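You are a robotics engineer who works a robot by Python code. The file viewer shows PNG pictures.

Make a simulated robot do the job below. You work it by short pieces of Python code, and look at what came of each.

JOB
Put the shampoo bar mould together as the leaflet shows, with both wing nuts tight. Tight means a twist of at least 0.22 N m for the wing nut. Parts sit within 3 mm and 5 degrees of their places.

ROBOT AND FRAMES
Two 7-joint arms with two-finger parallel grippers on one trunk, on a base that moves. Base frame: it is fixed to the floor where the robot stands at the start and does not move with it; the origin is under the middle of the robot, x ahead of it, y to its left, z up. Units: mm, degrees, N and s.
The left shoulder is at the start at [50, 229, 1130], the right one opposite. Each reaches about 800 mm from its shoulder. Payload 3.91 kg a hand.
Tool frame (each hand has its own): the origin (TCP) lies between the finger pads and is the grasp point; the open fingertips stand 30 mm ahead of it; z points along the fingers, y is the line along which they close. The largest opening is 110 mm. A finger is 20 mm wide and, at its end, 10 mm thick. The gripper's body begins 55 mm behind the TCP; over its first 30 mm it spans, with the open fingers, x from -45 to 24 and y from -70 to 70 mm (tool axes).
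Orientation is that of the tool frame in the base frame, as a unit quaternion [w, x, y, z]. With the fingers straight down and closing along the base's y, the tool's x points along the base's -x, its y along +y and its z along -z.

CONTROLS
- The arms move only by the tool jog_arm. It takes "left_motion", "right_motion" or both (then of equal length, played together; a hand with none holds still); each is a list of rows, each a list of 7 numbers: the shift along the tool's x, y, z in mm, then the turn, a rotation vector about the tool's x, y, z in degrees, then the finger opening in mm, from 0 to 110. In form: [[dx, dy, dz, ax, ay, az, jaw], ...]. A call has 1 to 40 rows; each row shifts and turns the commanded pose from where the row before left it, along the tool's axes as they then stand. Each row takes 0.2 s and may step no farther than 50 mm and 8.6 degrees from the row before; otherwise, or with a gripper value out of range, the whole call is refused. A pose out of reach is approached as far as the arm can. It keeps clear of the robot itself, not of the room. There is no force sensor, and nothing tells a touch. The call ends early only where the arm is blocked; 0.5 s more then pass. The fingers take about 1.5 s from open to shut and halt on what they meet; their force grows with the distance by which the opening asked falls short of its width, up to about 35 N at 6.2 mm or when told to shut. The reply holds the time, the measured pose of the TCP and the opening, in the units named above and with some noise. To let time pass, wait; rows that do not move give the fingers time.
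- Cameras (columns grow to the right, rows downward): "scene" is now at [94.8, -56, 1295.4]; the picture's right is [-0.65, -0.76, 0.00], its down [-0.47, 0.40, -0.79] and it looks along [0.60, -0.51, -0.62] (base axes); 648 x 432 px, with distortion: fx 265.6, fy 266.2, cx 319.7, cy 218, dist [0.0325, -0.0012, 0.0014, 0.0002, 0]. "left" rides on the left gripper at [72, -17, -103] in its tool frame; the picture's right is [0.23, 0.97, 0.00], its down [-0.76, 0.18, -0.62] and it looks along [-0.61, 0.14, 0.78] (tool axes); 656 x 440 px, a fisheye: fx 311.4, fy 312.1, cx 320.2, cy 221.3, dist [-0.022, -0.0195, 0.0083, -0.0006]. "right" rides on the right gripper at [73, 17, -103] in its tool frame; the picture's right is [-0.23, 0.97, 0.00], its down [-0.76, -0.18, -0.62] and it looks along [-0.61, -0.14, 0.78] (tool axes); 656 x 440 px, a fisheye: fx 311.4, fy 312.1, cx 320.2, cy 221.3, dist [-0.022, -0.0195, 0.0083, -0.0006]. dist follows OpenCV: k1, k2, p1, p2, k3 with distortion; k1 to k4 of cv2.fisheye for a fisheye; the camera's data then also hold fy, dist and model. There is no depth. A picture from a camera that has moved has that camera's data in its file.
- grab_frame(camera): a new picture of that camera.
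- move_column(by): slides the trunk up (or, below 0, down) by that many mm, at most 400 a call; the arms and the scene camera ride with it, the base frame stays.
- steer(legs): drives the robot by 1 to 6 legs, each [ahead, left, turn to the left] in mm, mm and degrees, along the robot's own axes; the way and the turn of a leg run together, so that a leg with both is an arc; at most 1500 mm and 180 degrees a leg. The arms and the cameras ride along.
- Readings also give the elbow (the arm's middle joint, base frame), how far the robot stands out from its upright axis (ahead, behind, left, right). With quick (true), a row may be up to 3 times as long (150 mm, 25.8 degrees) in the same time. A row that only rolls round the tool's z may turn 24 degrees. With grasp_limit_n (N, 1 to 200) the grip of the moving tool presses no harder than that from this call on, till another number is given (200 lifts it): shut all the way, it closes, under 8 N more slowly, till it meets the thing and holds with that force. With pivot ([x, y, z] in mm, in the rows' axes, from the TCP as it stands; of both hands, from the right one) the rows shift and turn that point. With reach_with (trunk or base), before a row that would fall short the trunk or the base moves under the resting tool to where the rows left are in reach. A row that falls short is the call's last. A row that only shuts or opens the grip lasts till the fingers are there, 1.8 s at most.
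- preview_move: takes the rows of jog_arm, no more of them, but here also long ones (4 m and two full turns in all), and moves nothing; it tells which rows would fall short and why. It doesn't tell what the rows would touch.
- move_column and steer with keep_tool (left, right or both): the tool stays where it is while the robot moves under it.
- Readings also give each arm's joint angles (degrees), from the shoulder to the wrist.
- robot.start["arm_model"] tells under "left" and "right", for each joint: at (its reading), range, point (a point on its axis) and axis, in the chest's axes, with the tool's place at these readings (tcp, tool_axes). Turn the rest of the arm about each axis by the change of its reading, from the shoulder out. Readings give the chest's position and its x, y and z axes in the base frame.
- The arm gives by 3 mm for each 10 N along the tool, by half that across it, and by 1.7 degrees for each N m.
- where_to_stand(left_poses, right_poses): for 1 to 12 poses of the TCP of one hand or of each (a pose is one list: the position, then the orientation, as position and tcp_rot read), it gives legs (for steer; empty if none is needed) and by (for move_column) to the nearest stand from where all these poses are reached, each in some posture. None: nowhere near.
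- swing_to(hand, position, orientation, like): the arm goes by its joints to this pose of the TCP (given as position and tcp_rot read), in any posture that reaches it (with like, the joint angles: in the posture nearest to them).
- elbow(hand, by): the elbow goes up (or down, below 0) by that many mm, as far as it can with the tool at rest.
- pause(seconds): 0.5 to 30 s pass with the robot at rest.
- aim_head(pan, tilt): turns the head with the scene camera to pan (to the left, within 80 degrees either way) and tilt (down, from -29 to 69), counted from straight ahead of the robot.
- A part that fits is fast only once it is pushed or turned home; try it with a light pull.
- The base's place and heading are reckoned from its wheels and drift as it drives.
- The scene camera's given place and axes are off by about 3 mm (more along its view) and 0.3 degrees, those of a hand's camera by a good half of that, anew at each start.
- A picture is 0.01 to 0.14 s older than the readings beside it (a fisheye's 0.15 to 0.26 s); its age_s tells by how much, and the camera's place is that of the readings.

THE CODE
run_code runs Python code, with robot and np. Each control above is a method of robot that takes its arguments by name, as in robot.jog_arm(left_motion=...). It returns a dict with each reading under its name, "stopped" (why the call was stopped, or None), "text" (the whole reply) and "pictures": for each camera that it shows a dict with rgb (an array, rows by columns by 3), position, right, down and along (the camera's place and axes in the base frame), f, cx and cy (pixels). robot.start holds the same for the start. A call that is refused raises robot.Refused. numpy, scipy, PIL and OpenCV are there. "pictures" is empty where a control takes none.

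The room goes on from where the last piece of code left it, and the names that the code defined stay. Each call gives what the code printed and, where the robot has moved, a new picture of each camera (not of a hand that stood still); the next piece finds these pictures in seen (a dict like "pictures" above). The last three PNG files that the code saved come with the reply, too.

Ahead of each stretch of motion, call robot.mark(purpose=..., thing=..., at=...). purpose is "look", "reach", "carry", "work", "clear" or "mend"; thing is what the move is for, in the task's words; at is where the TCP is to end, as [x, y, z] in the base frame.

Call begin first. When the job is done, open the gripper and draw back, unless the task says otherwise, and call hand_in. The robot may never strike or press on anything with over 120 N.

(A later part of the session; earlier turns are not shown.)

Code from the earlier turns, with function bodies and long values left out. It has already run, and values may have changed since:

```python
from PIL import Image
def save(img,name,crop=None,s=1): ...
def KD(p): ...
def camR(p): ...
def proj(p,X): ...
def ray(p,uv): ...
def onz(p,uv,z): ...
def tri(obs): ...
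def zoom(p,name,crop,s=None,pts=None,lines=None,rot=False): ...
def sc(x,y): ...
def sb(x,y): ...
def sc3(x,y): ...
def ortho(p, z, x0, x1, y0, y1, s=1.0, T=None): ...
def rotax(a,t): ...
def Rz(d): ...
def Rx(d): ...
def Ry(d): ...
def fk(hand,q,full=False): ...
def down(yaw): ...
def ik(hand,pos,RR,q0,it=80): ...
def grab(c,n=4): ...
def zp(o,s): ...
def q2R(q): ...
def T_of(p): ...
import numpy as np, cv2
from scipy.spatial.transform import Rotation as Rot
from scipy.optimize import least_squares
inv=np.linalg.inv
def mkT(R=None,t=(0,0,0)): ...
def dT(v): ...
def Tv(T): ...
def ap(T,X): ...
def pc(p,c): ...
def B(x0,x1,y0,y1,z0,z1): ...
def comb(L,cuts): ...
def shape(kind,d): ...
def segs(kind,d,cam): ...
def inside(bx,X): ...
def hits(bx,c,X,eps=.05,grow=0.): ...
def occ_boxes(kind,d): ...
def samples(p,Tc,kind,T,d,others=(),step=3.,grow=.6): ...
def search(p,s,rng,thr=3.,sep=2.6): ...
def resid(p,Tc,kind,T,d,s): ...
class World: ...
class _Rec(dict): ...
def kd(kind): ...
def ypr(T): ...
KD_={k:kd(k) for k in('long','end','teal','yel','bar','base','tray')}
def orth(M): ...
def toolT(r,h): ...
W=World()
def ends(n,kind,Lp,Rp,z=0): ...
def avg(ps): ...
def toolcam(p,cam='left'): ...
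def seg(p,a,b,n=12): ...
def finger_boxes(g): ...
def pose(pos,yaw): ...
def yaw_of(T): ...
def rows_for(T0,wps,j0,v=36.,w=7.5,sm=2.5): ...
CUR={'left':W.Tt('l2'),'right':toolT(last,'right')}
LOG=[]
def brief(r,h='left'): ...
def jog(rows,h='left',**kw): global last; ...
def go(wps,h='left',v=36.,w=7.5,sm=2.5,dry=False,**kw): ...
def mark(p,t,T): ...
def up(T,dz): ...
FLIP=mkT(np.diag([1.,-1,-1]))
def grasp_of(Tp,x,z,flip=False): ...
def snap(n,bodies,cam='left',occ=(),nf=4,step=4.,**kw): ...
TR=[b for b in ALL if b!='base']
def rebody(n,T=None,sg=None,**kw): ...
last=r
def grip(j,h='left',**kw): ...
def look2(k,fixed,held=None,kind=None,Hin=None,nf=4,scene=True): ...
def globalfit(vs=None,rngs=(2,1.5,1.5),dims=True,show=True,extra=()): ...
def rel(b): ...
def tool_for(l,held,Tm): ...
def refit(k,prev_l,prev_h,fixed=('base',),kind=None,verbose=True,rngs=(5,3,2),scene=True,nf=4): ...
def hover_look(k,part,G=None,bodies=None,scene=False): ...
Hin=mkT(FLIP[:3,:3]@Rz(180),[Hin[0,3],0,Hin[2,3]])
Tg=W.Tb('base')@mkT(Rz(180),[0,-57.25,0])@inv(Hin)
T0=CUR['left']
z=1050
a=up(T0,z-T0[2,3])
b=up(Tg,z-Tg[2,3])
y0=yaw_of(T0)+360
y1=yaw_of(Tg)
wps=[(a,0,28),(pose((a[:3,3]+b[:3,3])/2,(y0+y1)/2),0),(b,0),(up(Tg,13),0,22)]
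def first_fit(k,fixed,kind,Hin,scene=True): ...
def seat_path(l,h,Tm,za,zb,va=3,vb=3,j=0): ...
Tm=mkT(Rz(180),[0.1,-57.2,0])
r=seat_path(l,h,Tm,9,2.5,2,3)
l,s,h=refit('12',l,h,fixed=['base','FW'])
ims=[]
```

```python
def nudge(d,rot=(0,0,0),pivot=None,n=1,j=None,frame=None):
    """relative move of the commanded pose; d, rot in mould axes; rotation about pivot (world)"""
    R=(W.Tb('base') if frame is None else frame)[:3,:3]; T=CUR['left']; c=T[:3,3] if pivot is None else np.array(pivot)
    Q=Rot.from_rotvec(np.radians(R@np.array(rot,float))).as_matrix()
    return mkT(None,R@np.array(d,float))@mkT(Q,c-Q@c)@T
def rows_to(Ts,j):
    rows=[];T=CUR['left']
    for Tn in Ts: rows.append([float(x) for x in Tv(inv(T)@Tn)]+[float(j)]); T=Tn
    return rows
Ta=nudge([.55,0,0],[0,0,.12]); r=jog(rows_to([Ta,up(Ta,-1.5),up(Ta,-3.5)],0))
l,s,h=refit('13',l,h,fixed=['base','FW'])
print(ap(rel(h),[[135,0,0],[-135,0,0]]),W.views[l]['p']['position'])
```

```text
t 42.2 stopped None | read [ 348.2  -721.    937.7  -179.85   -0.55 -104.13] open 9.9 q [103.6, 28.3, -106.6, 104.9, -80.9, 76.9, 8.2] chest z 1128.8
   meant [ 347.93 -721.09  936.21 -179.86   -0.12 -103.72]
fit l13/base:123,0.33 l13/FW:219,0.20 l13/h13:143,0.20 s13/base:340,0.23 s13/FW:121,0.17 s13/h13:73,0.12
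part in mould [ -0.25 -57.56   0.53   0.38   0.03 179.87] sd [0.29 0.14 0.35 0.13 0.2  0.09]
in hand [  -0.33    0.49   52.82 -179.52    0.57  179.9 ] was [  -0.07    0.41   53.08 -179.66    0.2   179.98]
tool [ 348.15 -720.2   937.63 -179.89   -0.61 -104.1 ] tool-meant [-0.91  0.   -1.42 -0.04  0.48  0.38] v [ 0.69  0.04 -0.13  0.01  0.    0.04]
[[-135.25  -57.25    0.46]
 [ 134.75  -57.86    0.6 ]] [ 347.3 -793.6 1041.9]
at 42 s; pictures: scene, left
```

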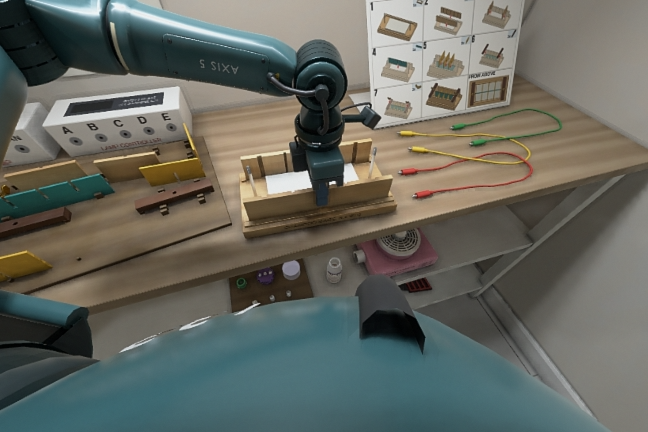

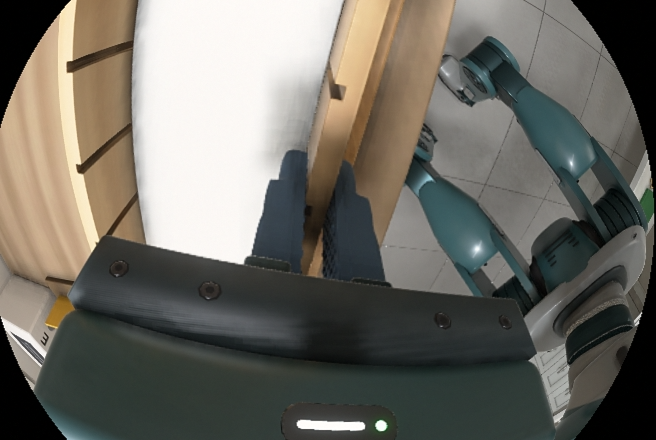

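```python
mark('work','long wall',up(CUR['left'],-2))
z0=last['left_position'][2]
r=jog([[0,0,1,0,0,0,0],[0,0,1,0,0,0,0]]); print('sank',z0-r['left_position'][2])
assert z0-r['left_position'][2]<1.5
W.add_body('NW','long',W.Tb('base')@mkT(Rz(180),[-0.25,-57.4,0]),(1,1,.05,.5,.05,.3))
T0=CUR['left']; mark('clear','long wall',up(T0,70))
r=jog([[0,0,-1.5,0,0,0,8],[0,0,0,0,0,0,26]])
G=grasp_of(W.Tb('e2'),-19,53,flip=True); print(ypr(G),ypr(inv(G)@W.Tb('e2')))
mark('reach','end wall',G)
T0=CUR['left']
wps=[(up(T0,1030-T0[2,3]),26,26),(up(G,100),26),(up(G,55),26,22)]
r=go(wps,w=8.3)
l=hover_look('14','e2')
```

```text
t 42.7 stopped None | read [ 348.2  -721.    937.7  -179.85   -0.55 -104.13] open 9.9 q [103.6, 28.3, -106.5, 104.8, -80.9, 77.0, 8.2] chest z 1129.2
   meant [ 347.94 -721.1   934.21 -179.86   -0.12 -103.72]
sank 0.0
t 43.4 stopped None | read [ 348.2  -720.9   934.4  -179.73   -0.21 -104.13] open 25.9 q [103.6, 28.1, -106.8, 104.8, -81.0, 77.1, 8.4] chest z 1129.0
   meant [ 347.94 -721.09  935.71 -179.86   -0.12 -103.72]
[ 612.6  -432.24  922.89 -180.      0.   -101.16] [-19.   0.  53. 180.   0. 180.]
t 47.7 stopped None | read [ 612.7  -432.6   977.9  -179.84    0.02 -101.28] open 25.9 q [107.5, 72.4, -105.8, 86.0, -85.0, 91.2, -49.9] chest z 1132.3
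   meant [ 612.6  -432.24  977.89 -180.      0.   -101.16]
fit l14/e1:18,0.42 l14/e2:149,0.21 l14/teal:21,0.47 l14/y1:14,0.61 l14/y2:109,0.15 l14/b2:135,0.32 l14/tray:124,0.14
tool [ 613.63 -432.07  981.   -179.95    0.   -101.22] tool-meant [-0.37 -0.97 -3.11  0.05 -0.    0.06] v [ 0.2   1.37 -1.22 -0.04  0.03  0.12]
part in tool [ -18.62    1.08  111.11 -179.95   -0.    179.94]
a.png l14 origin 20 0 scale 2
at 48 s; pictures: scene, left, a.png
```

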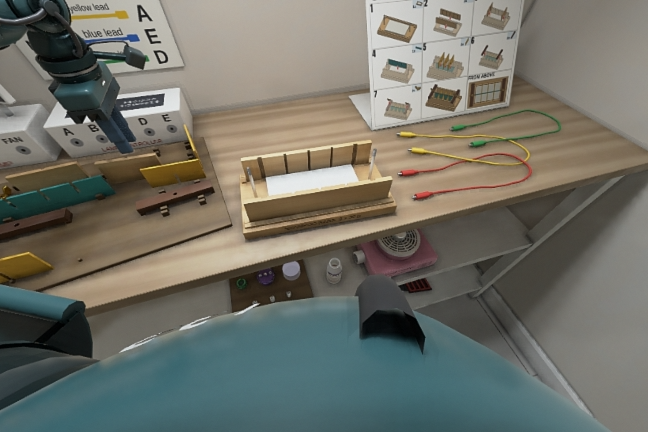

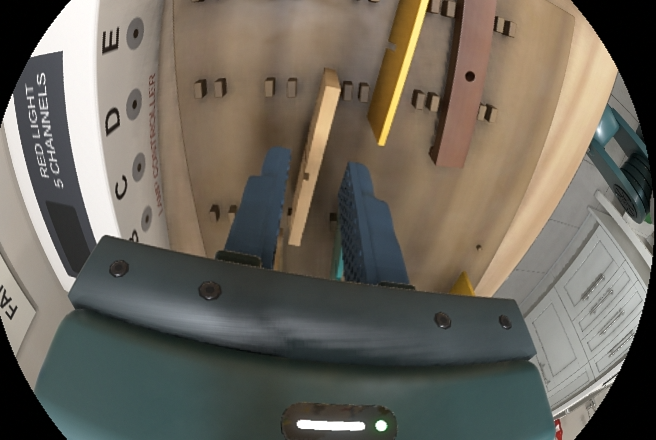

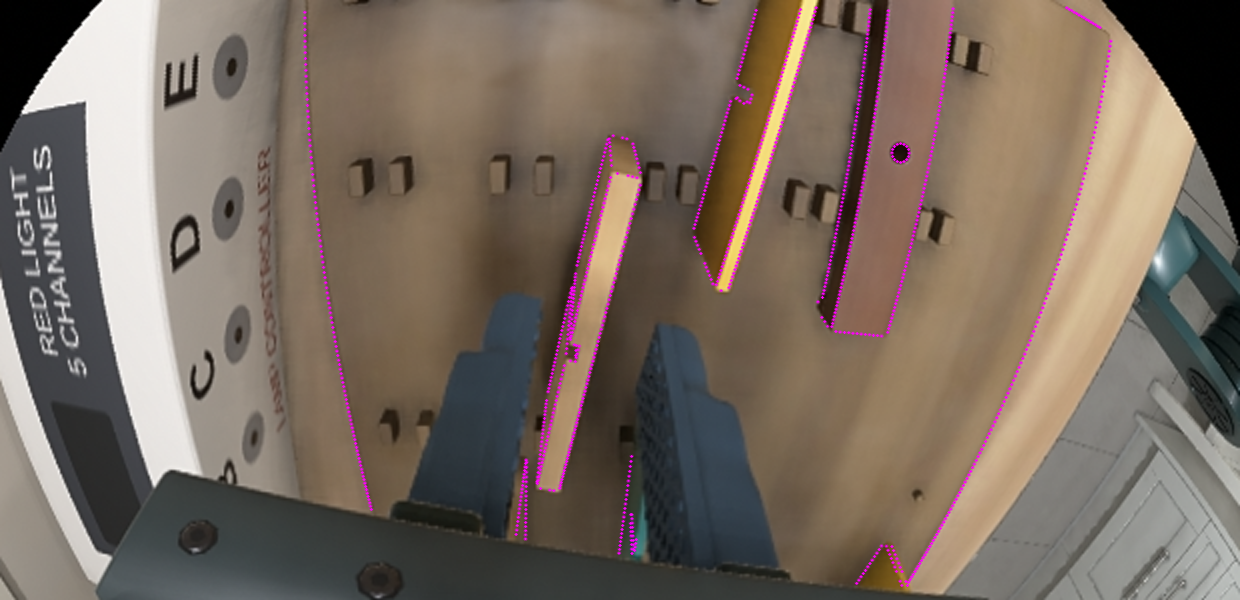

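```python
def descend(k,part,G,j,l_prev,v=20):
    CUR['left']=W.Tt(l_prev)
    r=go([(G,j,v)])
    l='l'+k; snap(l,TR); st=W.solve([l],['v:'+l],rngs=(6,4,3,2,1.5)); Hin=inv(W.Tt(l))@W.Tb(part); print('part in tool',ypr(Hin), 'tool-meant',Tv(inv(CUR['left'])@W.Tt(l)))
    W.draw(l,'a.png',(20,0,640,300),2)
    ok=abs(Hin[1,3])<2.5 and [t[3] for t in st if t[1]==part][0]<.7
    return l,Hin,ok
def square(Hin):
    R=FLIP[:3,:3]@Rz(0 if Hin[0,0]>0 else 180); return mkT(R,[Hin[0,3],0,Hin[2,3]])
def carry(Tg,hover,z=1050,turn=None,j=0):
    T0=CUR['left']; a=up(T0,z-T0[2,3]); b=up(Tg,max(z-Tg[2,3],hover+30)); wps=[(a,j,28)]
    if turn is not None: wps.append((pose((a[:3,3]+b[:3,3])/2,yaw_of(T0)+turn/2),j))
    return go(wps+[(b,j),(up(Tg,hover),j,20)],w=8.3)
l,Hin,ok=descend('15','e2',G,22,'l14')
assert ok
r=grip(0); assert r['left_opening']>4
Hin=square(Hin); Tm=mkT(Rz(-90),[99,0,0]); Tg=W.Tb('base')@Tm@inv(Hin); print(ypr(Tg))
mark('carry','end wall',Tg)
r=carry(Tg,63); TR.remove('e2')
FIX=['base','FW','NW']
l,s,h=first_fit('16',FIX,'end',Hin)
W.draw(l,'a.png',(120,0,640,300),2); W.draw(s,'b.png',(220,95,410,245),6)
```

```text
t 49.2 stopped None | read [ 612.8  -433.2   921.1  -179.84    0.02 -101.28] open 22.8 q [100.5, 72.6, -107.4, 86.5, -86.5, 82.7, -49.7] chest z 1132.3
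   meant [ 612.6  -432.24  922.89 -180.      0.   -101.16]
fit l15/e2:164,0.34 l15/y2:161,0.16 l15/b2:172,0.20 l15/tray:92,0.20
part in tool [ -19.41    0.37   52.15 -179.93    0.    179.85] tool-meant [ 0.41 -0.25  0.85  0.07  0.    0.15]
a.png l15 origin 20 0 scale 2
t 50.0 stopped None | read [ 612.8  -433.2   921.   -179.84    0.02 -101.28] open 7.2 q [100.5, 72.7, -107.4, 86.5, -86.5, 82.7, -49.7] chest z 1132.3
   meant [ 612.6  -432.24  922.89 -180.      0.   -101.16]
[ 398.64 -835.13  936.44  179.99    0.    -13.87]
t 54.9 stopped None | read [ 397.   -835.6   996.2  -179.67    0.16  -14.25] open 7.2 q [105.9, 8.3, -106.3, 66.3, -69.8, 84.3, 78.9] chest z 1131.8
   meant [ 398.64 -835.13  999.44  179.99    0.    -13.87]
fit l16/base:586,0.39 l16/FW:196,0.34 l16/NW:251,0.46 l16/h16:61,0.15 s16/base:336,0.24 s16/FW:159,0.16 s16/NW:102,0.14 s16/h16:47,0.20
part in mould [ 99.58  -1.89  62.1   -0.52  -0.19 -90.54] sd [0.42 0.21 0.85 0.17 0.35 0.23]
in hand [ -19.66   -0.02   52.04  179.79   -0.12 -179.79] was [ -19.41    0.     52.15 -180.      0.   -180.  ]
tool [ 397.09 -835.76  998.33 -179.7     0.31  -14.19] tool-meant [-1.35  0.99  1.11  0.31 -0.31  0.32] v [ 1.14  0.51 -1.55 -0.11  0.01 -0.06]
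a.png l16 origin 120 0 scale 2
b.png s16 origin 220 95 scale 6
at 55 s; pictures: scene, left, a.png, b.png
```

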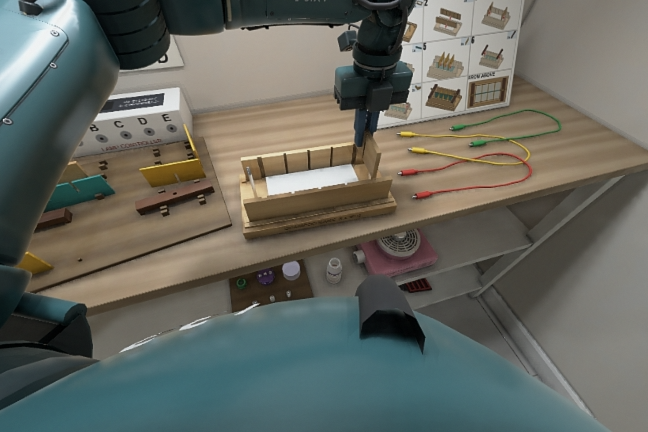

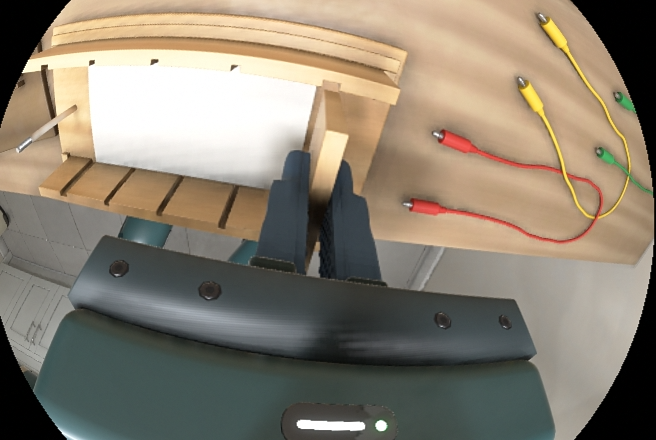

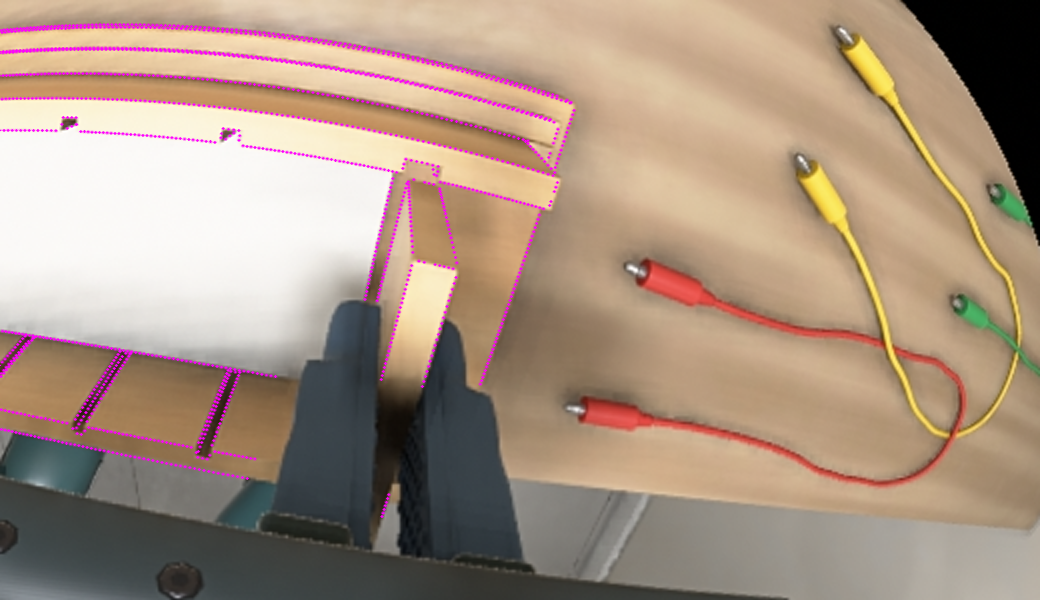

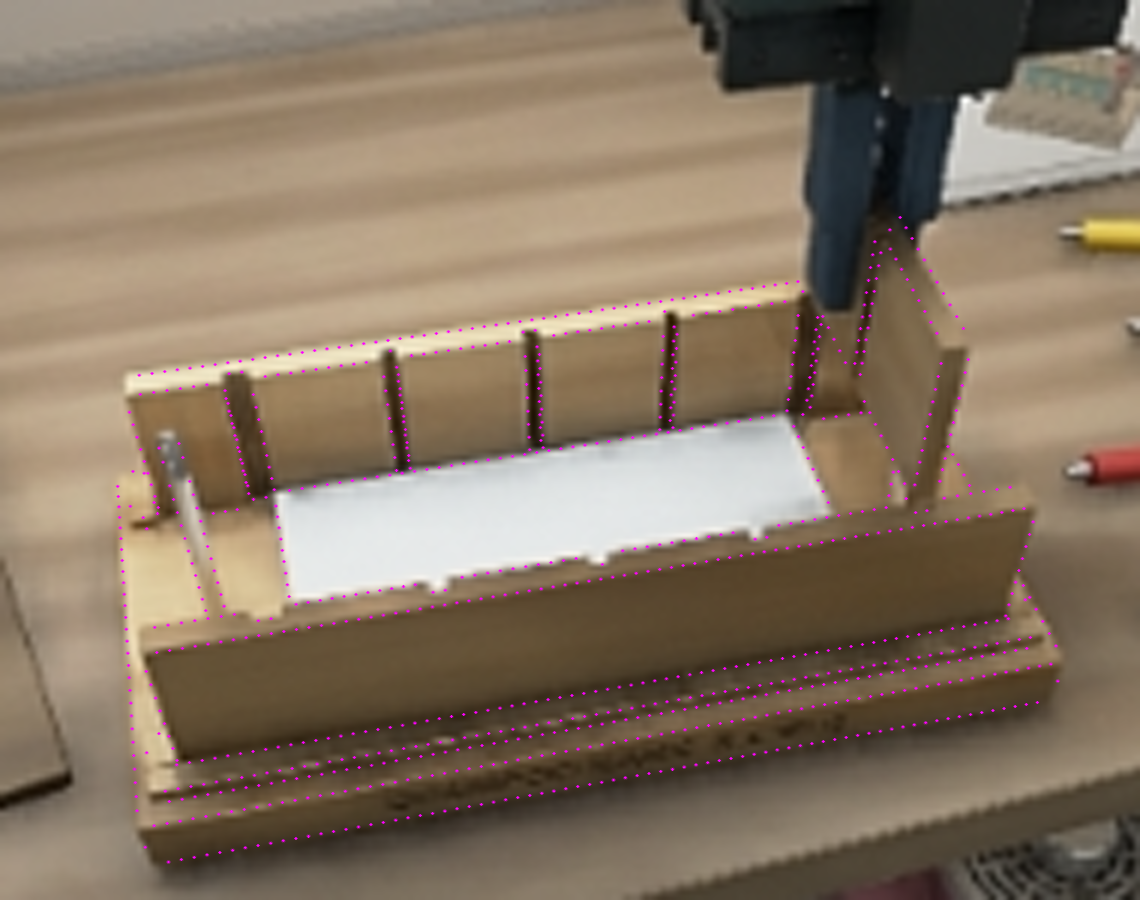

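```python
KEY=['s0','l0','r0','s1','s2','l2','l3','s3','l4','l5','s5','l9','l14','l11','s11','l16','s16']
globalfit(KEY,rngs=(2.5,2,1.5))
print('base',ypr(W.Tb('base')))
for b in('FW','NW',h): print(b,ypr(rel(b)),W.sd['b:'+b])
print('in hand',ypr(inv(W.Tt(l))@W.Tb(h)),W.mount('left')[:3,3])
W.draw(l,'a.png',(270,30,420,180),7); W.draw(l,'b.png',(10,0,300,250),4)
```

```text
l11/base:149,0.12 l11/FW:232,0.14 l11/h11:145,0.15 s11/base:327,0.27 s11/FW:121,0.11 s11/h11:121,0.08 l16/base:589,0.33 l16/FW:198,0.15 l16/NW:255,0.19 l16/h16:61,0.15 s16/base:338,0.22 s16/FW:160,0.18 s16/NW:103,0.14 s16/h16:47,0.19
c:scene [ 1.3   0.6  -2.23  0.12  0.04  0.16] [0.56 0.57 0.54 0.06 0.05 0.05]
c:left [ 2.07 -1.06  1.88 -0.09  0.14 -0.  ] [0.23 0.26 0.31 0.04 0.04 0.04]
zt [869.13] [0.29]
v:l11 [ 0.33 -0.14  0.78  0.01  0.04 -0.02] [0.29 0.29 0.28 0.05 0.05 0.05]
v:s11 [ 0.    0.13 -0.09 -0.01  0.   -0.01] [0.41 0.4  0.45 0.04 0.04 0.05]
v:l16 [ 0.57  0.65 -1.01 -0.05 -0.04  0.03] [0.34 0.33 0.3  0.05 0.05 0.04]
v:s16 [-0.04 -0.28 -0.1   0.01 -0.    0.  ] [0.41 0.39 0.44 0.04 0.04 0.05]
{'wL': 269.7, 'wH': 55.7, 'wT': 9.8, 'gD': 4.1, 'pitch': 48.5, 'gE': 99.0, 'gW': 9.0, 'gw': 5.1, 'eL': 110.1, 'eH': 55.7, 'eT': 7.8, 'egD': 2.9, 'egw': 5.2, 'tL': 194.2, 'tH': 49.7, 'tT': 3.6, 'tS': 24.3, 'tw': 5.3, 'yL': 110.1, 'yH': 49.5, 'yT': 3.8, 'yS': 25.6, 'yw': 4.9, 'bL': 141.7, 'bH': 14.9, 'bW': 24.0, 'fL': 6.0, 'fH': 3.4, 'bR': 3.6, 'BL': 298.5, 'BW': 159.9, 'BH': 19.6, 'lL': 189.3, 'lW': 102.9, 'lH': 5.8, 'rX': 144.5, 'rI': 62.8, 'rO': 71.9, 'rH': 5.6, 'sI': 136.1, 'sY': 48.6, 'stX': 119.1, 'stH': 82.0, 'stR': 3.0, 'stR2': 3.0, 'TL': 441.0, 'TW': 309.3, 'TH': 7.6}
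base [ 403.56 -734.22  883.46   -0.     -0.   -103.84]
FW [ 0.45 57.08  0.32  0.08  0.01 -0.12] [0.26 0.32 0.05 0.23 0.05 0.07]
NW [ -0.18 -56.79   0.8    0.12   0.01 179.83] [0.29 0.39 0.05 0.32 0.05 0.11]
h16 [ 99.36  -2.29  62.99  -0.45  -0.22 -90.6 ] [0.51 0.33 0.85 0.18 0.36 0.22]
in hand [ -19.6     0.22   51.55  179.85   -0.03 -179.85] [  72.83  -14.5  -101.47]
a.png l16 origin 270 30 scale 7
b.png l16 origin 10 0 scale 4
at 55 s; pictures: a.png, b.png
```

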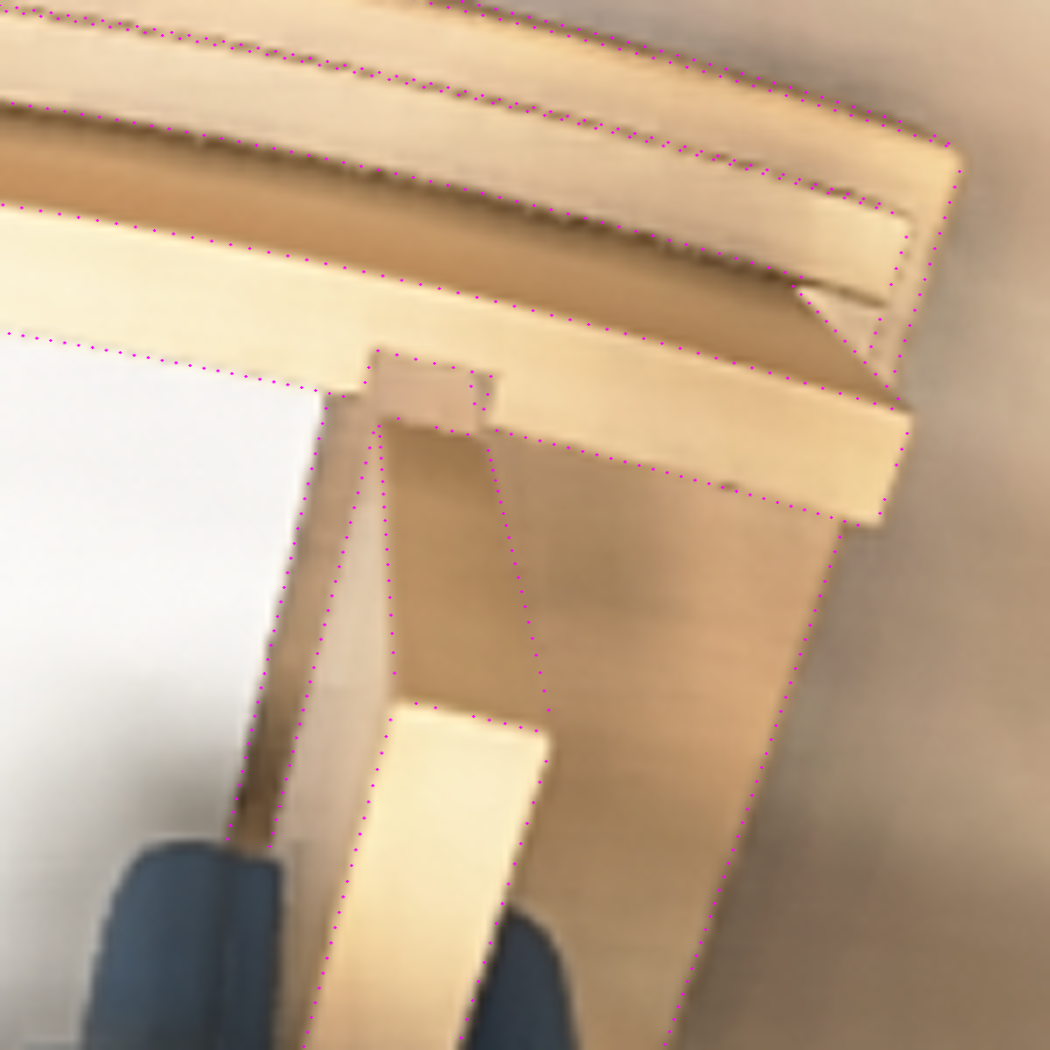

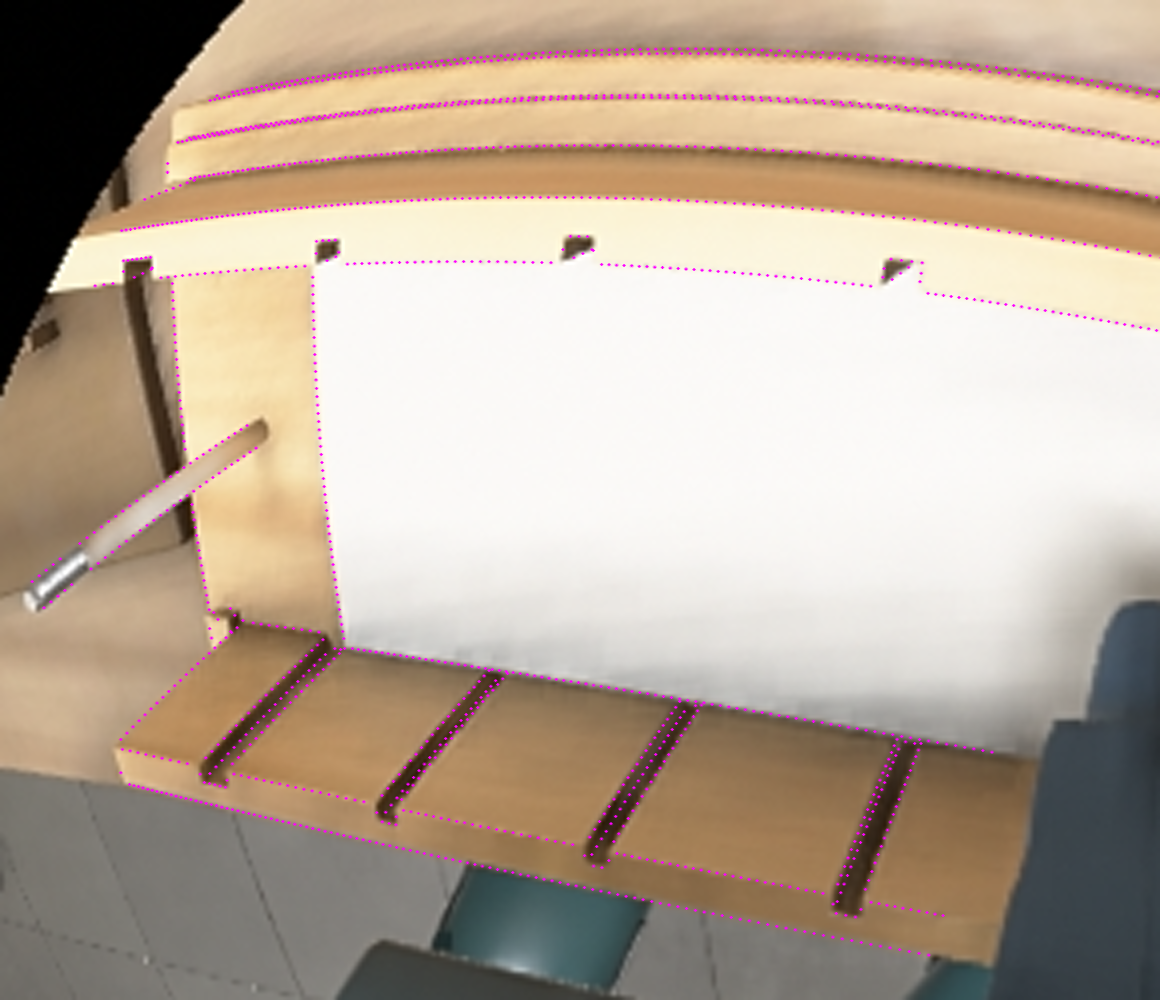

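```python
def _Tb(s,n,view=None):
    b=s.bodies[n]; T=b['T']@dT(s.x['b:'+n])
    if b['zref']: T[2,3]+=s.x[b['zref']][0]
    if b.get('parent'): T=s.Tb(b['parent'])@T
    return T
def _deps(s,n,b):
    v=s.views[n]; bb=s.bodies[b]
    return {'v:'+n,'c:'+v['cam'],'b:'+b,'odo' if v['pre'] else '',bb['zref'],'b:'+str(bb.get('parent'))}|{'d:'+k for k in KD_[bb['kind']]}
World.Tb=_Tb; World.deps=_deps
def seated(n,kind,Tm,sg=(1,1,.05,.3,.05,.3)):
    W.add_body(n,kind,Tm,sg); W.bodies[n]['parent']='base'
seated('FW','long',mkT(None,[0.3,57.1,0]),(1,1,.05,.1,.05,.3)); seated('NW','long',mkT(Rz(180),[-0.2,-57.1,0]),(1,1,.05,.1,.05,.3))
globalfit(KEY,rngs=(2,1.5),show=False)
print({k:round(float(v),1) for k,v in W.dims().items()})
print('base',ypr(W.Tb('base')))
for b in('FW','NW',h): print(b,ypr(rel(b)),W.sd['b:'+b])
def grooves(X,z=56):
    d=W.dims(); yb=-d['wT']/2+d['gD']
    return ap(rel('FW'),[X,yb,z]),ap(rel('NW'),[-X,yb,z])
def cross_target(X,yawsign):
    f,n=grooves(X); c=(f+n)/2; v=(f-n)*yawsign; print('grooves',f,n,'gap',np.linalg.norm(f-n))
    return mkT(Rz(np.degrees(np.arctan2(v[1],v[0]))),[c[0],c[1],0])
Tm=cross_target(W.dims()['gE'],-1); print(ypr(Tm))
def endsof(h,L): print('ends',ap(rel(h),[[L/2,0,0],[-L/2,0,0]]).round(2).tolist())
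endsof(h,110.1)
```

```text
{'wL': 269.6, 'wH': 55.8, 'wT': 9.8, 'gD': 4.1, 'pitch': 48.5, 'gE': 99.0, 'gW': 9.0, 'gw': 5.1, 'eL': 110.1, 'eH': 55.8, 'eT': 7.8, 'egD': 2.9, 'egw': 5.2, 'tL': 194.3, 'tH': 49.8, 'tT': 3.6, 'tS': 24.4, 'tw': 5.3, 'yL': 110.1, 'yH': 49.6, 'yT': 3.8, 'yS': 25.6, 'yw': 4.9, 'bL': 141.6, 'bH': 15.0, 'bW': 24.0, 'fL': 6.0, 'fH': 3.4, 'bR': 3.6, 'BL': 298.2, 'BW': 160.0, 'BH': 19.7, 'lL': 189.2, 'lW': 102.9, 'lH': 5.6, 'rX': 144.4, 'rI': 62.8, 'rO': 72.0, 'rH': 5.4, 'sI': 136.0, 'sY': 48.5, 'stX': 119.0, 'stH': 82.0, 'stR': 3.0, 'stR2': 3.0, 'TL': 441.0, 'TW': 309.4, 'TH': 7.5}
base [ 403.56 -734.23  883.94    0.     -0.   -103.85]
FW [ 0.47 56.98  0.02  0.01  0.01 -0.12] [0.17 0.13 0.05 0.09 0.05 0.05]
NW [ -0.31 -56.85  -0.     0.01   0.   179.86] [0.2  0.2  0.05 0.1  0.05 0.1 ]
h16 [ 99.32  -2.37  62.57  -0.44  -0.23 -90.58] [0.52 0.34 1.07 0.18 0.36 0.22]
grooves [99.46 55.94 56.01] [ 98.67 -56.26  56.  ] gap 112.19838758748487
[ 99.07  -0.16   0.     0.     0.   -90.4 ]
ends [[98.76, -57.41, 62.79], [99.88, 52.68, 62.35]]
at 55 s; pictures: none, as the robot has not moved
```

```python
CUR['left']=W.Tt(l)
r=seat_path(l,h,Tm,61.5,58,2,2.5)
l,s,h=refit('17',l,h,fixed=FIX); endsof(h,110.1)
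W.draw(l,'a.png',(270,30,420,180),7)
```

```text
t 56.0 stopped None | read [ 399.5  -834.5   992.    179.56   -0.17  -13.78] open 7.2 q [105.5, 9.0, -106.5, 67.1, -70.4, 83.1, 79.5] chest z 1131.8
   meant [ 398.82 -834.82  993.29  179.85    0.02  -14.12]
fit l17/base:590,0.25 l17/FW:191,0.12 l17/NW:246,0.16 l17/h17:62,0.16 s17/base:337,0.21 s17/FW:159,0.12 s17/NW:103,0.09 s17/h17:50,0.19
part in mould [ 98.45   1.23  56.65   0.16   0.26 -89.97] sd [0.39 0.21 0.77 0.17 0.33 0.2 ]
in hand [ -19.42    0.21   51.    179.86   -0.09 -179.94] was [ -19.62    0.22   51.35  179.86   -0.02 -179.86]
tool [ 400.01 -834.22  991.65  179.69   -0.17  -13.77] tool-meant [ 1.01 -0.88  1.64 -0.16  0.19 -0.35] v [-0.6  -0.06 -0.4  -0.01 -0.1   0.03]
ends [[98.47, -53.82, 56.41], [98.43, 56.28, 56.9]]
a.png l17 origin 270 30 scale 7
at 56 s; pictures: scene, left, a.png
```

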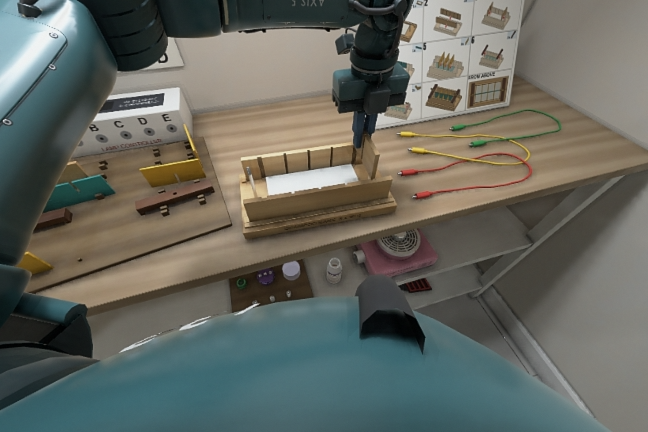

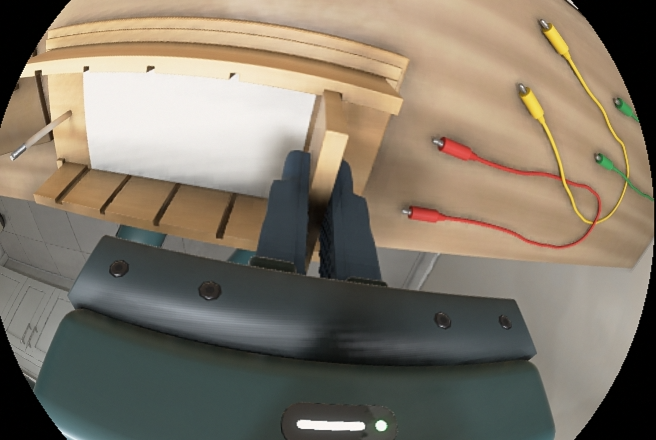

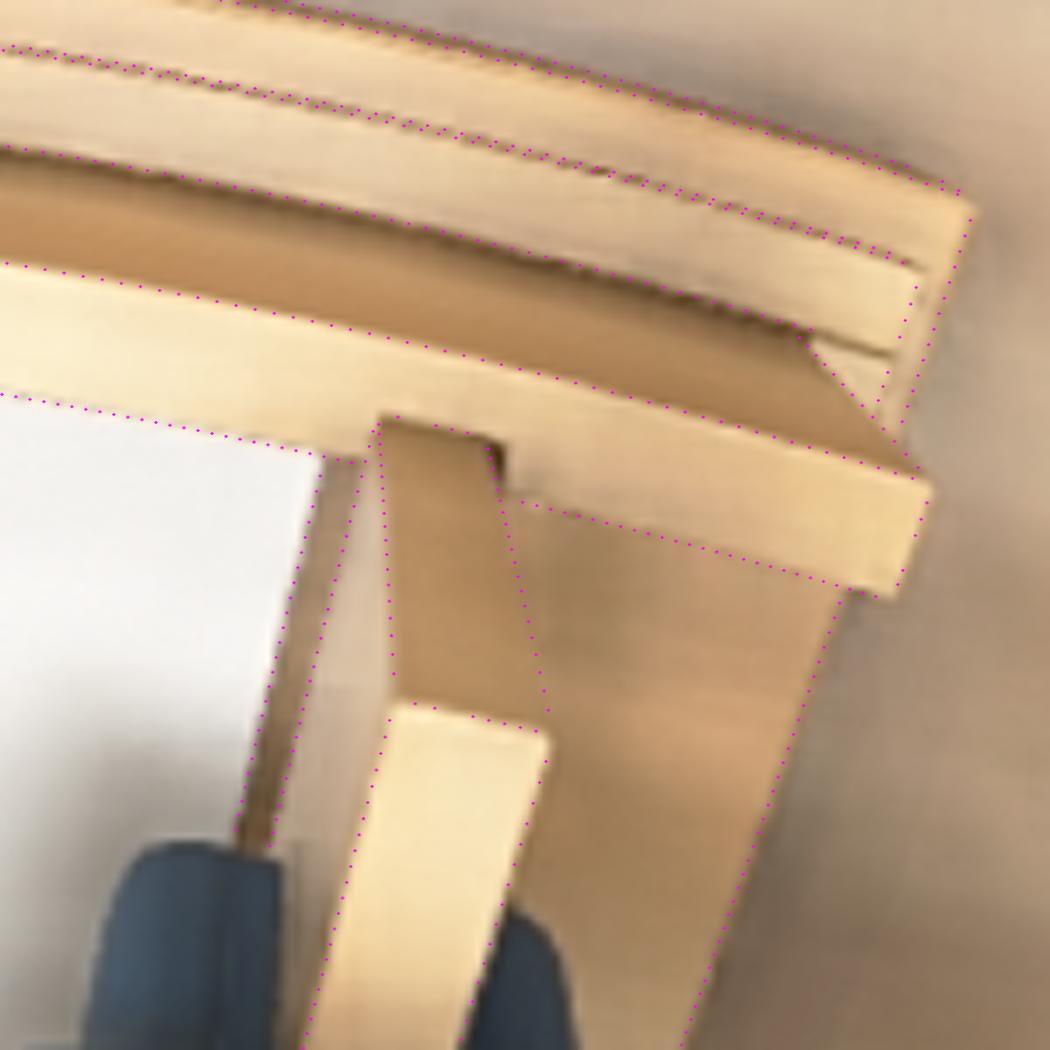

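```python
def cum(t=None):
    T=np.eye(4)
    for hh,rows,rd in LOG:
        if hh!='left' or (t is not None and rd['time_s']>t+1e-6): continue
        for x in rows: T=T@dT(np.array(x[:6]))
    return T
LV=[n for n,v in W.views.items() if v['cam']=='left' and 'read' in v]
for n in LV:
    if n not in KEY: W.solve([n],['v:'+n],rngs=(2,1.5),verbose=False,only=[b for b in W.views[n]['bodies'] if b[0]!='h'])
C0=mkT(down(141.5),[253.6,-817,1157])
Cs=[cum(W.views[n]['read']['time_s']) for n in LV]; Ts=[W.Tt(n) for n in LV]
def wres(A,B): return np.r_[B[:3,3]-A[:3,3],np.degrees(Rot.from_matrix(B[:3,:3]@A[:3,:3].T).as_rotvec())]
f=lambda x: np.concatenate([wres(C0@dT(x)@c,t)*[1,1,1,3,3,3] for c,t in zip(Cs,Ts)])
o=least_squares(f,np.zeros(6)); C0=C0@dT(o.x); print(ypr(C0))
for n,c,t in zip(LV,Cs,Ts):
    print(n,'vis',wres(C0@c,t),'read',wres(C0@c,toolT(W.views[n]['read'],'left')))
```

```text
[ 253.36 -816.47 1157.29 -179.99    0.09  141.51]
l3 vis [-1.16  0.5  -0.57 -0.1  -0.16  0.17] read [-0.83 -0.52  1.46  0.03 -0.23  0.14]
l4 vis [-0.39  0.57 -1.08 -0.06  0.14 -0.21] read [ 0.59 -0.76  0.54 -0.    0.1  -0.12]
l5 vis [ 0.98  0.42 -0.33 -0.07 -0.14  0.01] read [ 0.15 -0.23  0.36  0.09 -0.24 -0.05]
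l6 vis [ 0.61 -0.31 -1.67  0.13 -0.19  0.12] read [-0.68 -0.79 -1.27  0.07 -0.1   0.16]
l7 vis [ 0.37 -0.14 -1.3   0.08  0.13 -0.07] read [ 1.25 -2.06 -0.05  0.22  0.3  -0.2 ]
l8 vis [ 0.71 -0.23  0.51  0.07  0.06 -0.04] read [ 1.16 -1.96  1.54  0.18 -0.02 -0.04]
l9 vis [-0.52  0.14 -0.47 -0.04  0.36 -0.22] read [ 0.52 -0.39 -0.57 -0.04  0.16 -0.29]
l10 vis [ 0.07 -0.05  0.98  0.04  0.2  -0.07] read [-0.22 -1.48  1.18  0.01  0.11 -0.03]
l11 vis [-0.07 -0.78 -0.69 -0.1   0.05  0.14] read [-0.38 -2.26  0.9  -0.05  0.11  0.15]
l12 vis [ 0.09 -0.42  1.78  0.13 -0.1  -0.13] read [-0.99 -1.19  2.72  0.3   0.05 -0.1 ]
l13 vis [ 0.12  0.04  0.82 -0.54  0.19 -0.26] read [-0.06 -0.56  0.92 -0.5   0.15 -0.29]
l14 vis [ 0.31  0.09  1.39 -0.09 -0.03  0.1 ] read [-0.82 -0.37 -1.23 -0.1  -0.11  0.  ]
l15 vis [ 0.43 -0.5   0.53 -0.1  -0.11 -0.05] read [ 0.29 -0.88  0.08 -0.11 -0.15 -0.06]
l16 vis [-1.36  0.03  0.87  0.27  0.17 -0.36] read [-1.06 -0.54 -0.71  0.27  0.08 -0.31]
l17 vis [-0.18  0.63 -0.77  0.06  0.02 -0.01] read [-0.69  0.35 -0.42 -0.07  0.06 -0.02]
at 56 s; pictures: none, as the robot has not moved
```

```python
def CMD(): return C0@cum()
def blend(l,g=.45):
    c=CMD(); CUR['left']=c@dT(g*Tv(inv(c)@W.Tt(l))); print('residual (mould axes)',W.Tb('base')[:3,:3].T@wres(c,W.Tt(l))[:3],W.Tb('base')[:3,:3].T@wres(c,W.Tt(l))[3:])
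blend(l)
r=seat_path(l,h,Tm,57.5,52,1.2,2.5)
l,s,h=refit('18',l,h,fixed=FIX); endsof(h,110.1); blend(l)
W.draw(l,'a.png',(270,30,420,180),7); W.draw(s,'b.png',(330,115,410,215),9)
```

```text
residual (mould axes) [-0.57 -0.33 -0.77] [-0.04  0.06 -0.01]
t 57.3 stopped None | read [ 397.4  -836.5   987.4   179.73    0.31  -14.25] open 7.2 q [105.0, 8.6, -106.5, 66.6, -70.3, 83.1, 78.9] chest z 1131.8
   meant [ 398.67 -834.82  986.91  179.85    0.09  -14.2 ]
fit l18/base:590,0.26 l18/FW:192,0.14 l18/NW:252,0.14 l18/h18:62,0.14 s18/base:336,0.19 s18/FW:159,0.12 s18/NW:101,0.07 s18/h18:49,0.20
part in mould [ 99.52  -0.43  52.79   0.04  -0.22 -90.56] sd [0.7  0.21 0.82 0.18 0.57 0.23]
in hand [ -19.44    0.21   50.77  179.89   -0.02 -179.92] was [ -19.42    0.21   51.    179.86   -0.09 -179.94]
tool [ 398.43 -835.27  987.43  179.84    0.23  -14.33] tool-meant [-0.11  0.5  -0.51 -0.01 -0.15  0.13] v [ 0.12  0.05 -0.32 -0.05 -0.06  0.03]
ends [[98.98, -55.47, 53.0], [100.06, 54.62, 52.58]]
residual (mould axes) [ 0.24 -0.27  0.17] [-0.17  0.02 -0.14]
a.png l18 origin 270 30 scale 7
b.png s18 origin 330 115 scale 9
at 57 s; pictures: scene, left, a.png, b.png
```

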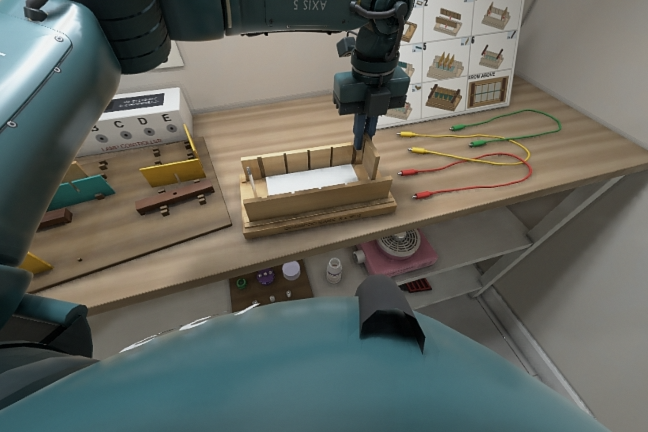

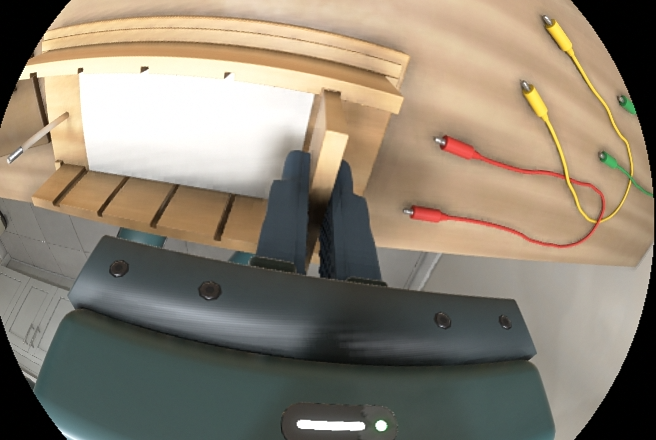

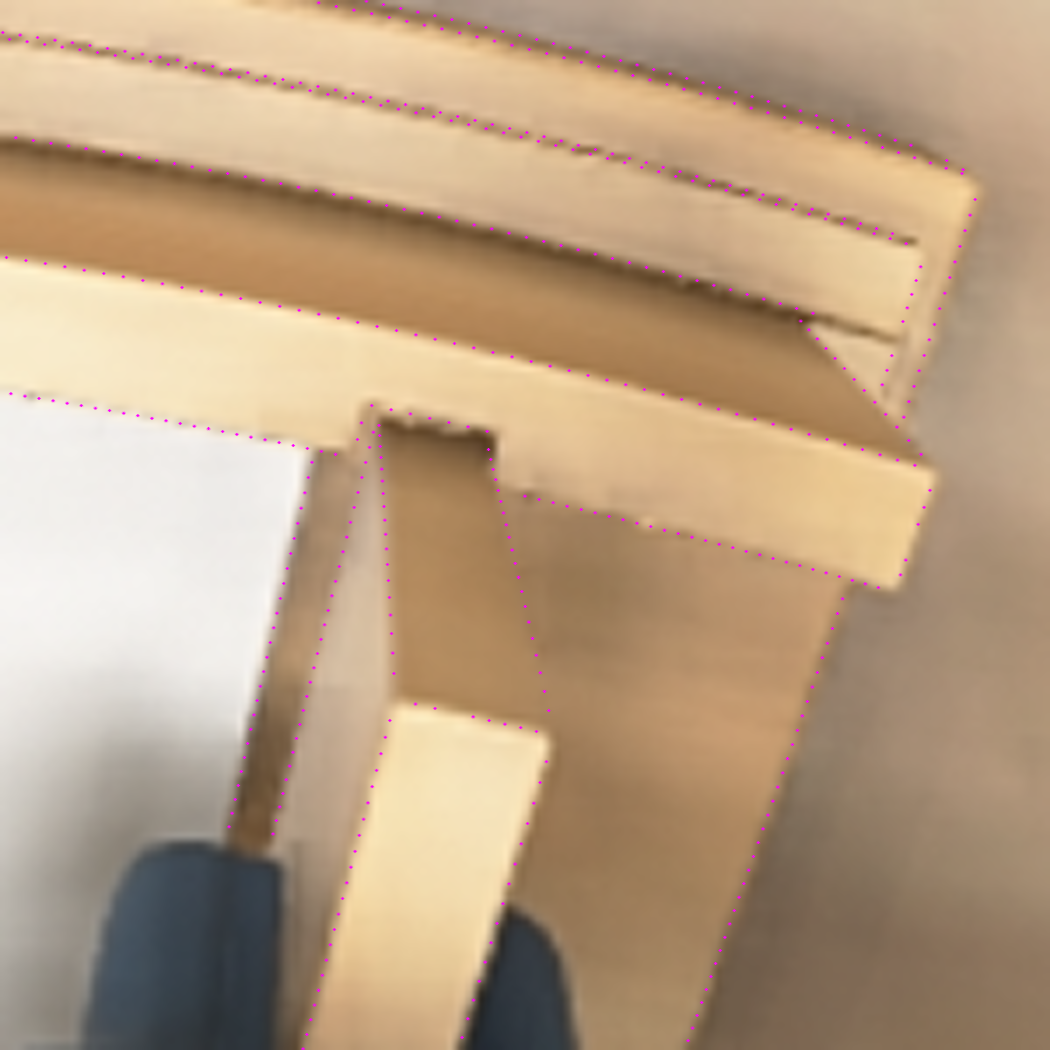

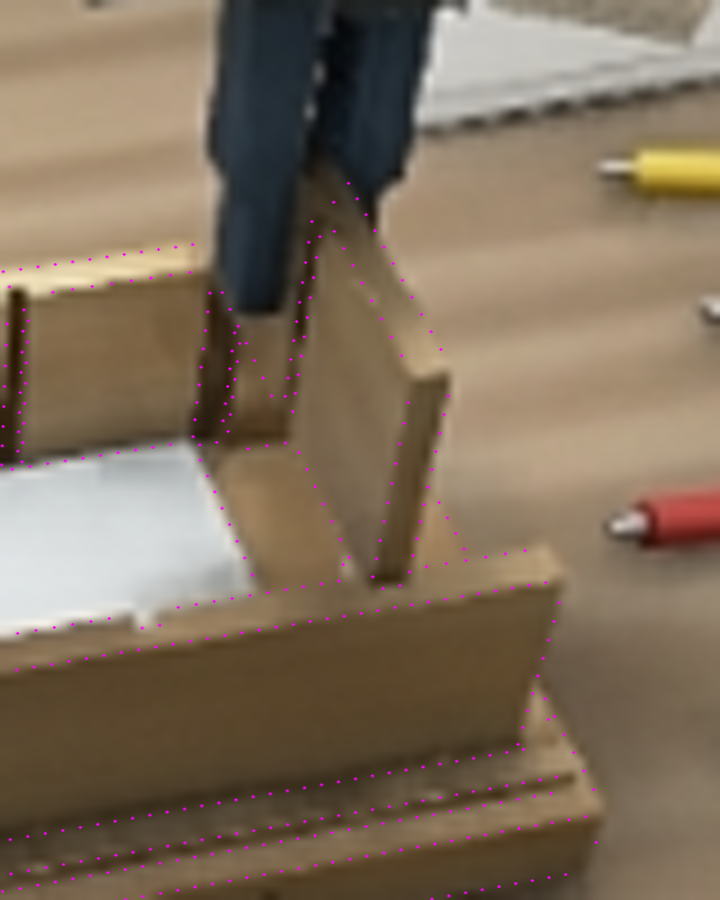

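```python
def lag(): return wres(CMD(),toolT(last,'left'))
def slide_home(l,h,Tm,zs,v=7,tol=2.6):
    for z in zs:
        r=go([(tool_for(l,h,mkT(None,[0,0,z])@Tm),0,v)],sm=1.5); e=lag(); print('   z',z,'lag',e)
        if e[2]>tol or r['stopped']: print('   held up'); return False
    return True
Tm2=Tm@mkT(None,[0,0.1,0])
if slide_home(l,h,Tm2,[42,2]):
    r=jog([[0,0,2,0,0,0,0],[0,0,2,0,0,0,0]]); print(lag())
l,s,h=refit('19',l,h,fixed=FIX); endsof(h,110.1); blend(l,0)
W.draw(l,'a.png',(200,0,520,280),3); W.draw(s,'b.png',(300,105,420,225),8)
```

```text
t 58.3 stopped None | read [ 397.6  -836.3   976.1   179.84    0.33  -14.25] open 7.2 q [104.0, 8.7, -107.0, 67.0, -71.0, 82.0, 79.1] chest z 1131.8
   meant [ 398.59 -834.93  976.71  179.88    0.01  -14.17]
   z 42 lag [-1.15 -1.44 -0.54  0.06  0.38 -0.14]
t 60.2 stopped None | read [ 397.4  -836.    935.    179.84    0.33  -14.25] open 7.2 q [100.3, 8.5, -108.8, 67.6, -73.4, 78.2, 79.8] chest z 1131.8
   meant [ 398.6  -834.93  936.71  179.88    0.01  -14.17]
   z 2 lag [-1.4  -1.12 -1.64  0.06  0.38 -0.14]
t 60.7 stopped None | read [ 397.2  -835.9   934.8   179.66   -0.04  -14.25] open 7.2 q [100.3, 8.6, -108.8, 67.7, -73.6, 77.9, 80.0] chest z 1131.9
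   meant [ 398.59 -834.94  932.71  179.88    0.01  -14.17]
[-1.6  -1.01  2.16 -0.21  0.07 -0.14]
fit l19/base:561,0.22 l19/FW:208,0.19 l19/NW:121,0.16 l19/h19:31,0.15 s19/base:346,0.17 s19/FW:124,0.11 s19/NW:103,0.06 s19/h19:23,0.27
part in mould [ 99.1   -1.14  -0.66   0.08  -0.11 -90.55] sd [1.05 0.87 1.2  0.87 0.79 0.3 ]
in hand [ -19.73    0.26   51.03  179.86    0.08 -179.9 ] was [ -19.44    0.21   50.77  179.89   -0.02 -179.92]
tool [ 397.99 -834.62  934.31  179.78    0.03  -14.31] tool-meant [-0.66 -0.16 -1.6  -0.1  -0.02  0.14] v [ 0.44 -0.09  0.44 -0.12 -0.03  0.01]
ends [[98.57, -56.18, -0.55], [99.63, 53.91, -0.76]]
residual (mould axes) [-0.06 -0.85  1.67] [-0.09 -0.09 -0.2 ]
a.png l19 origin 200 0 scale 3
b.png s19 origin 300 105 scale 8
at 61 s; pictures: scene, left, a.png, b.png
```

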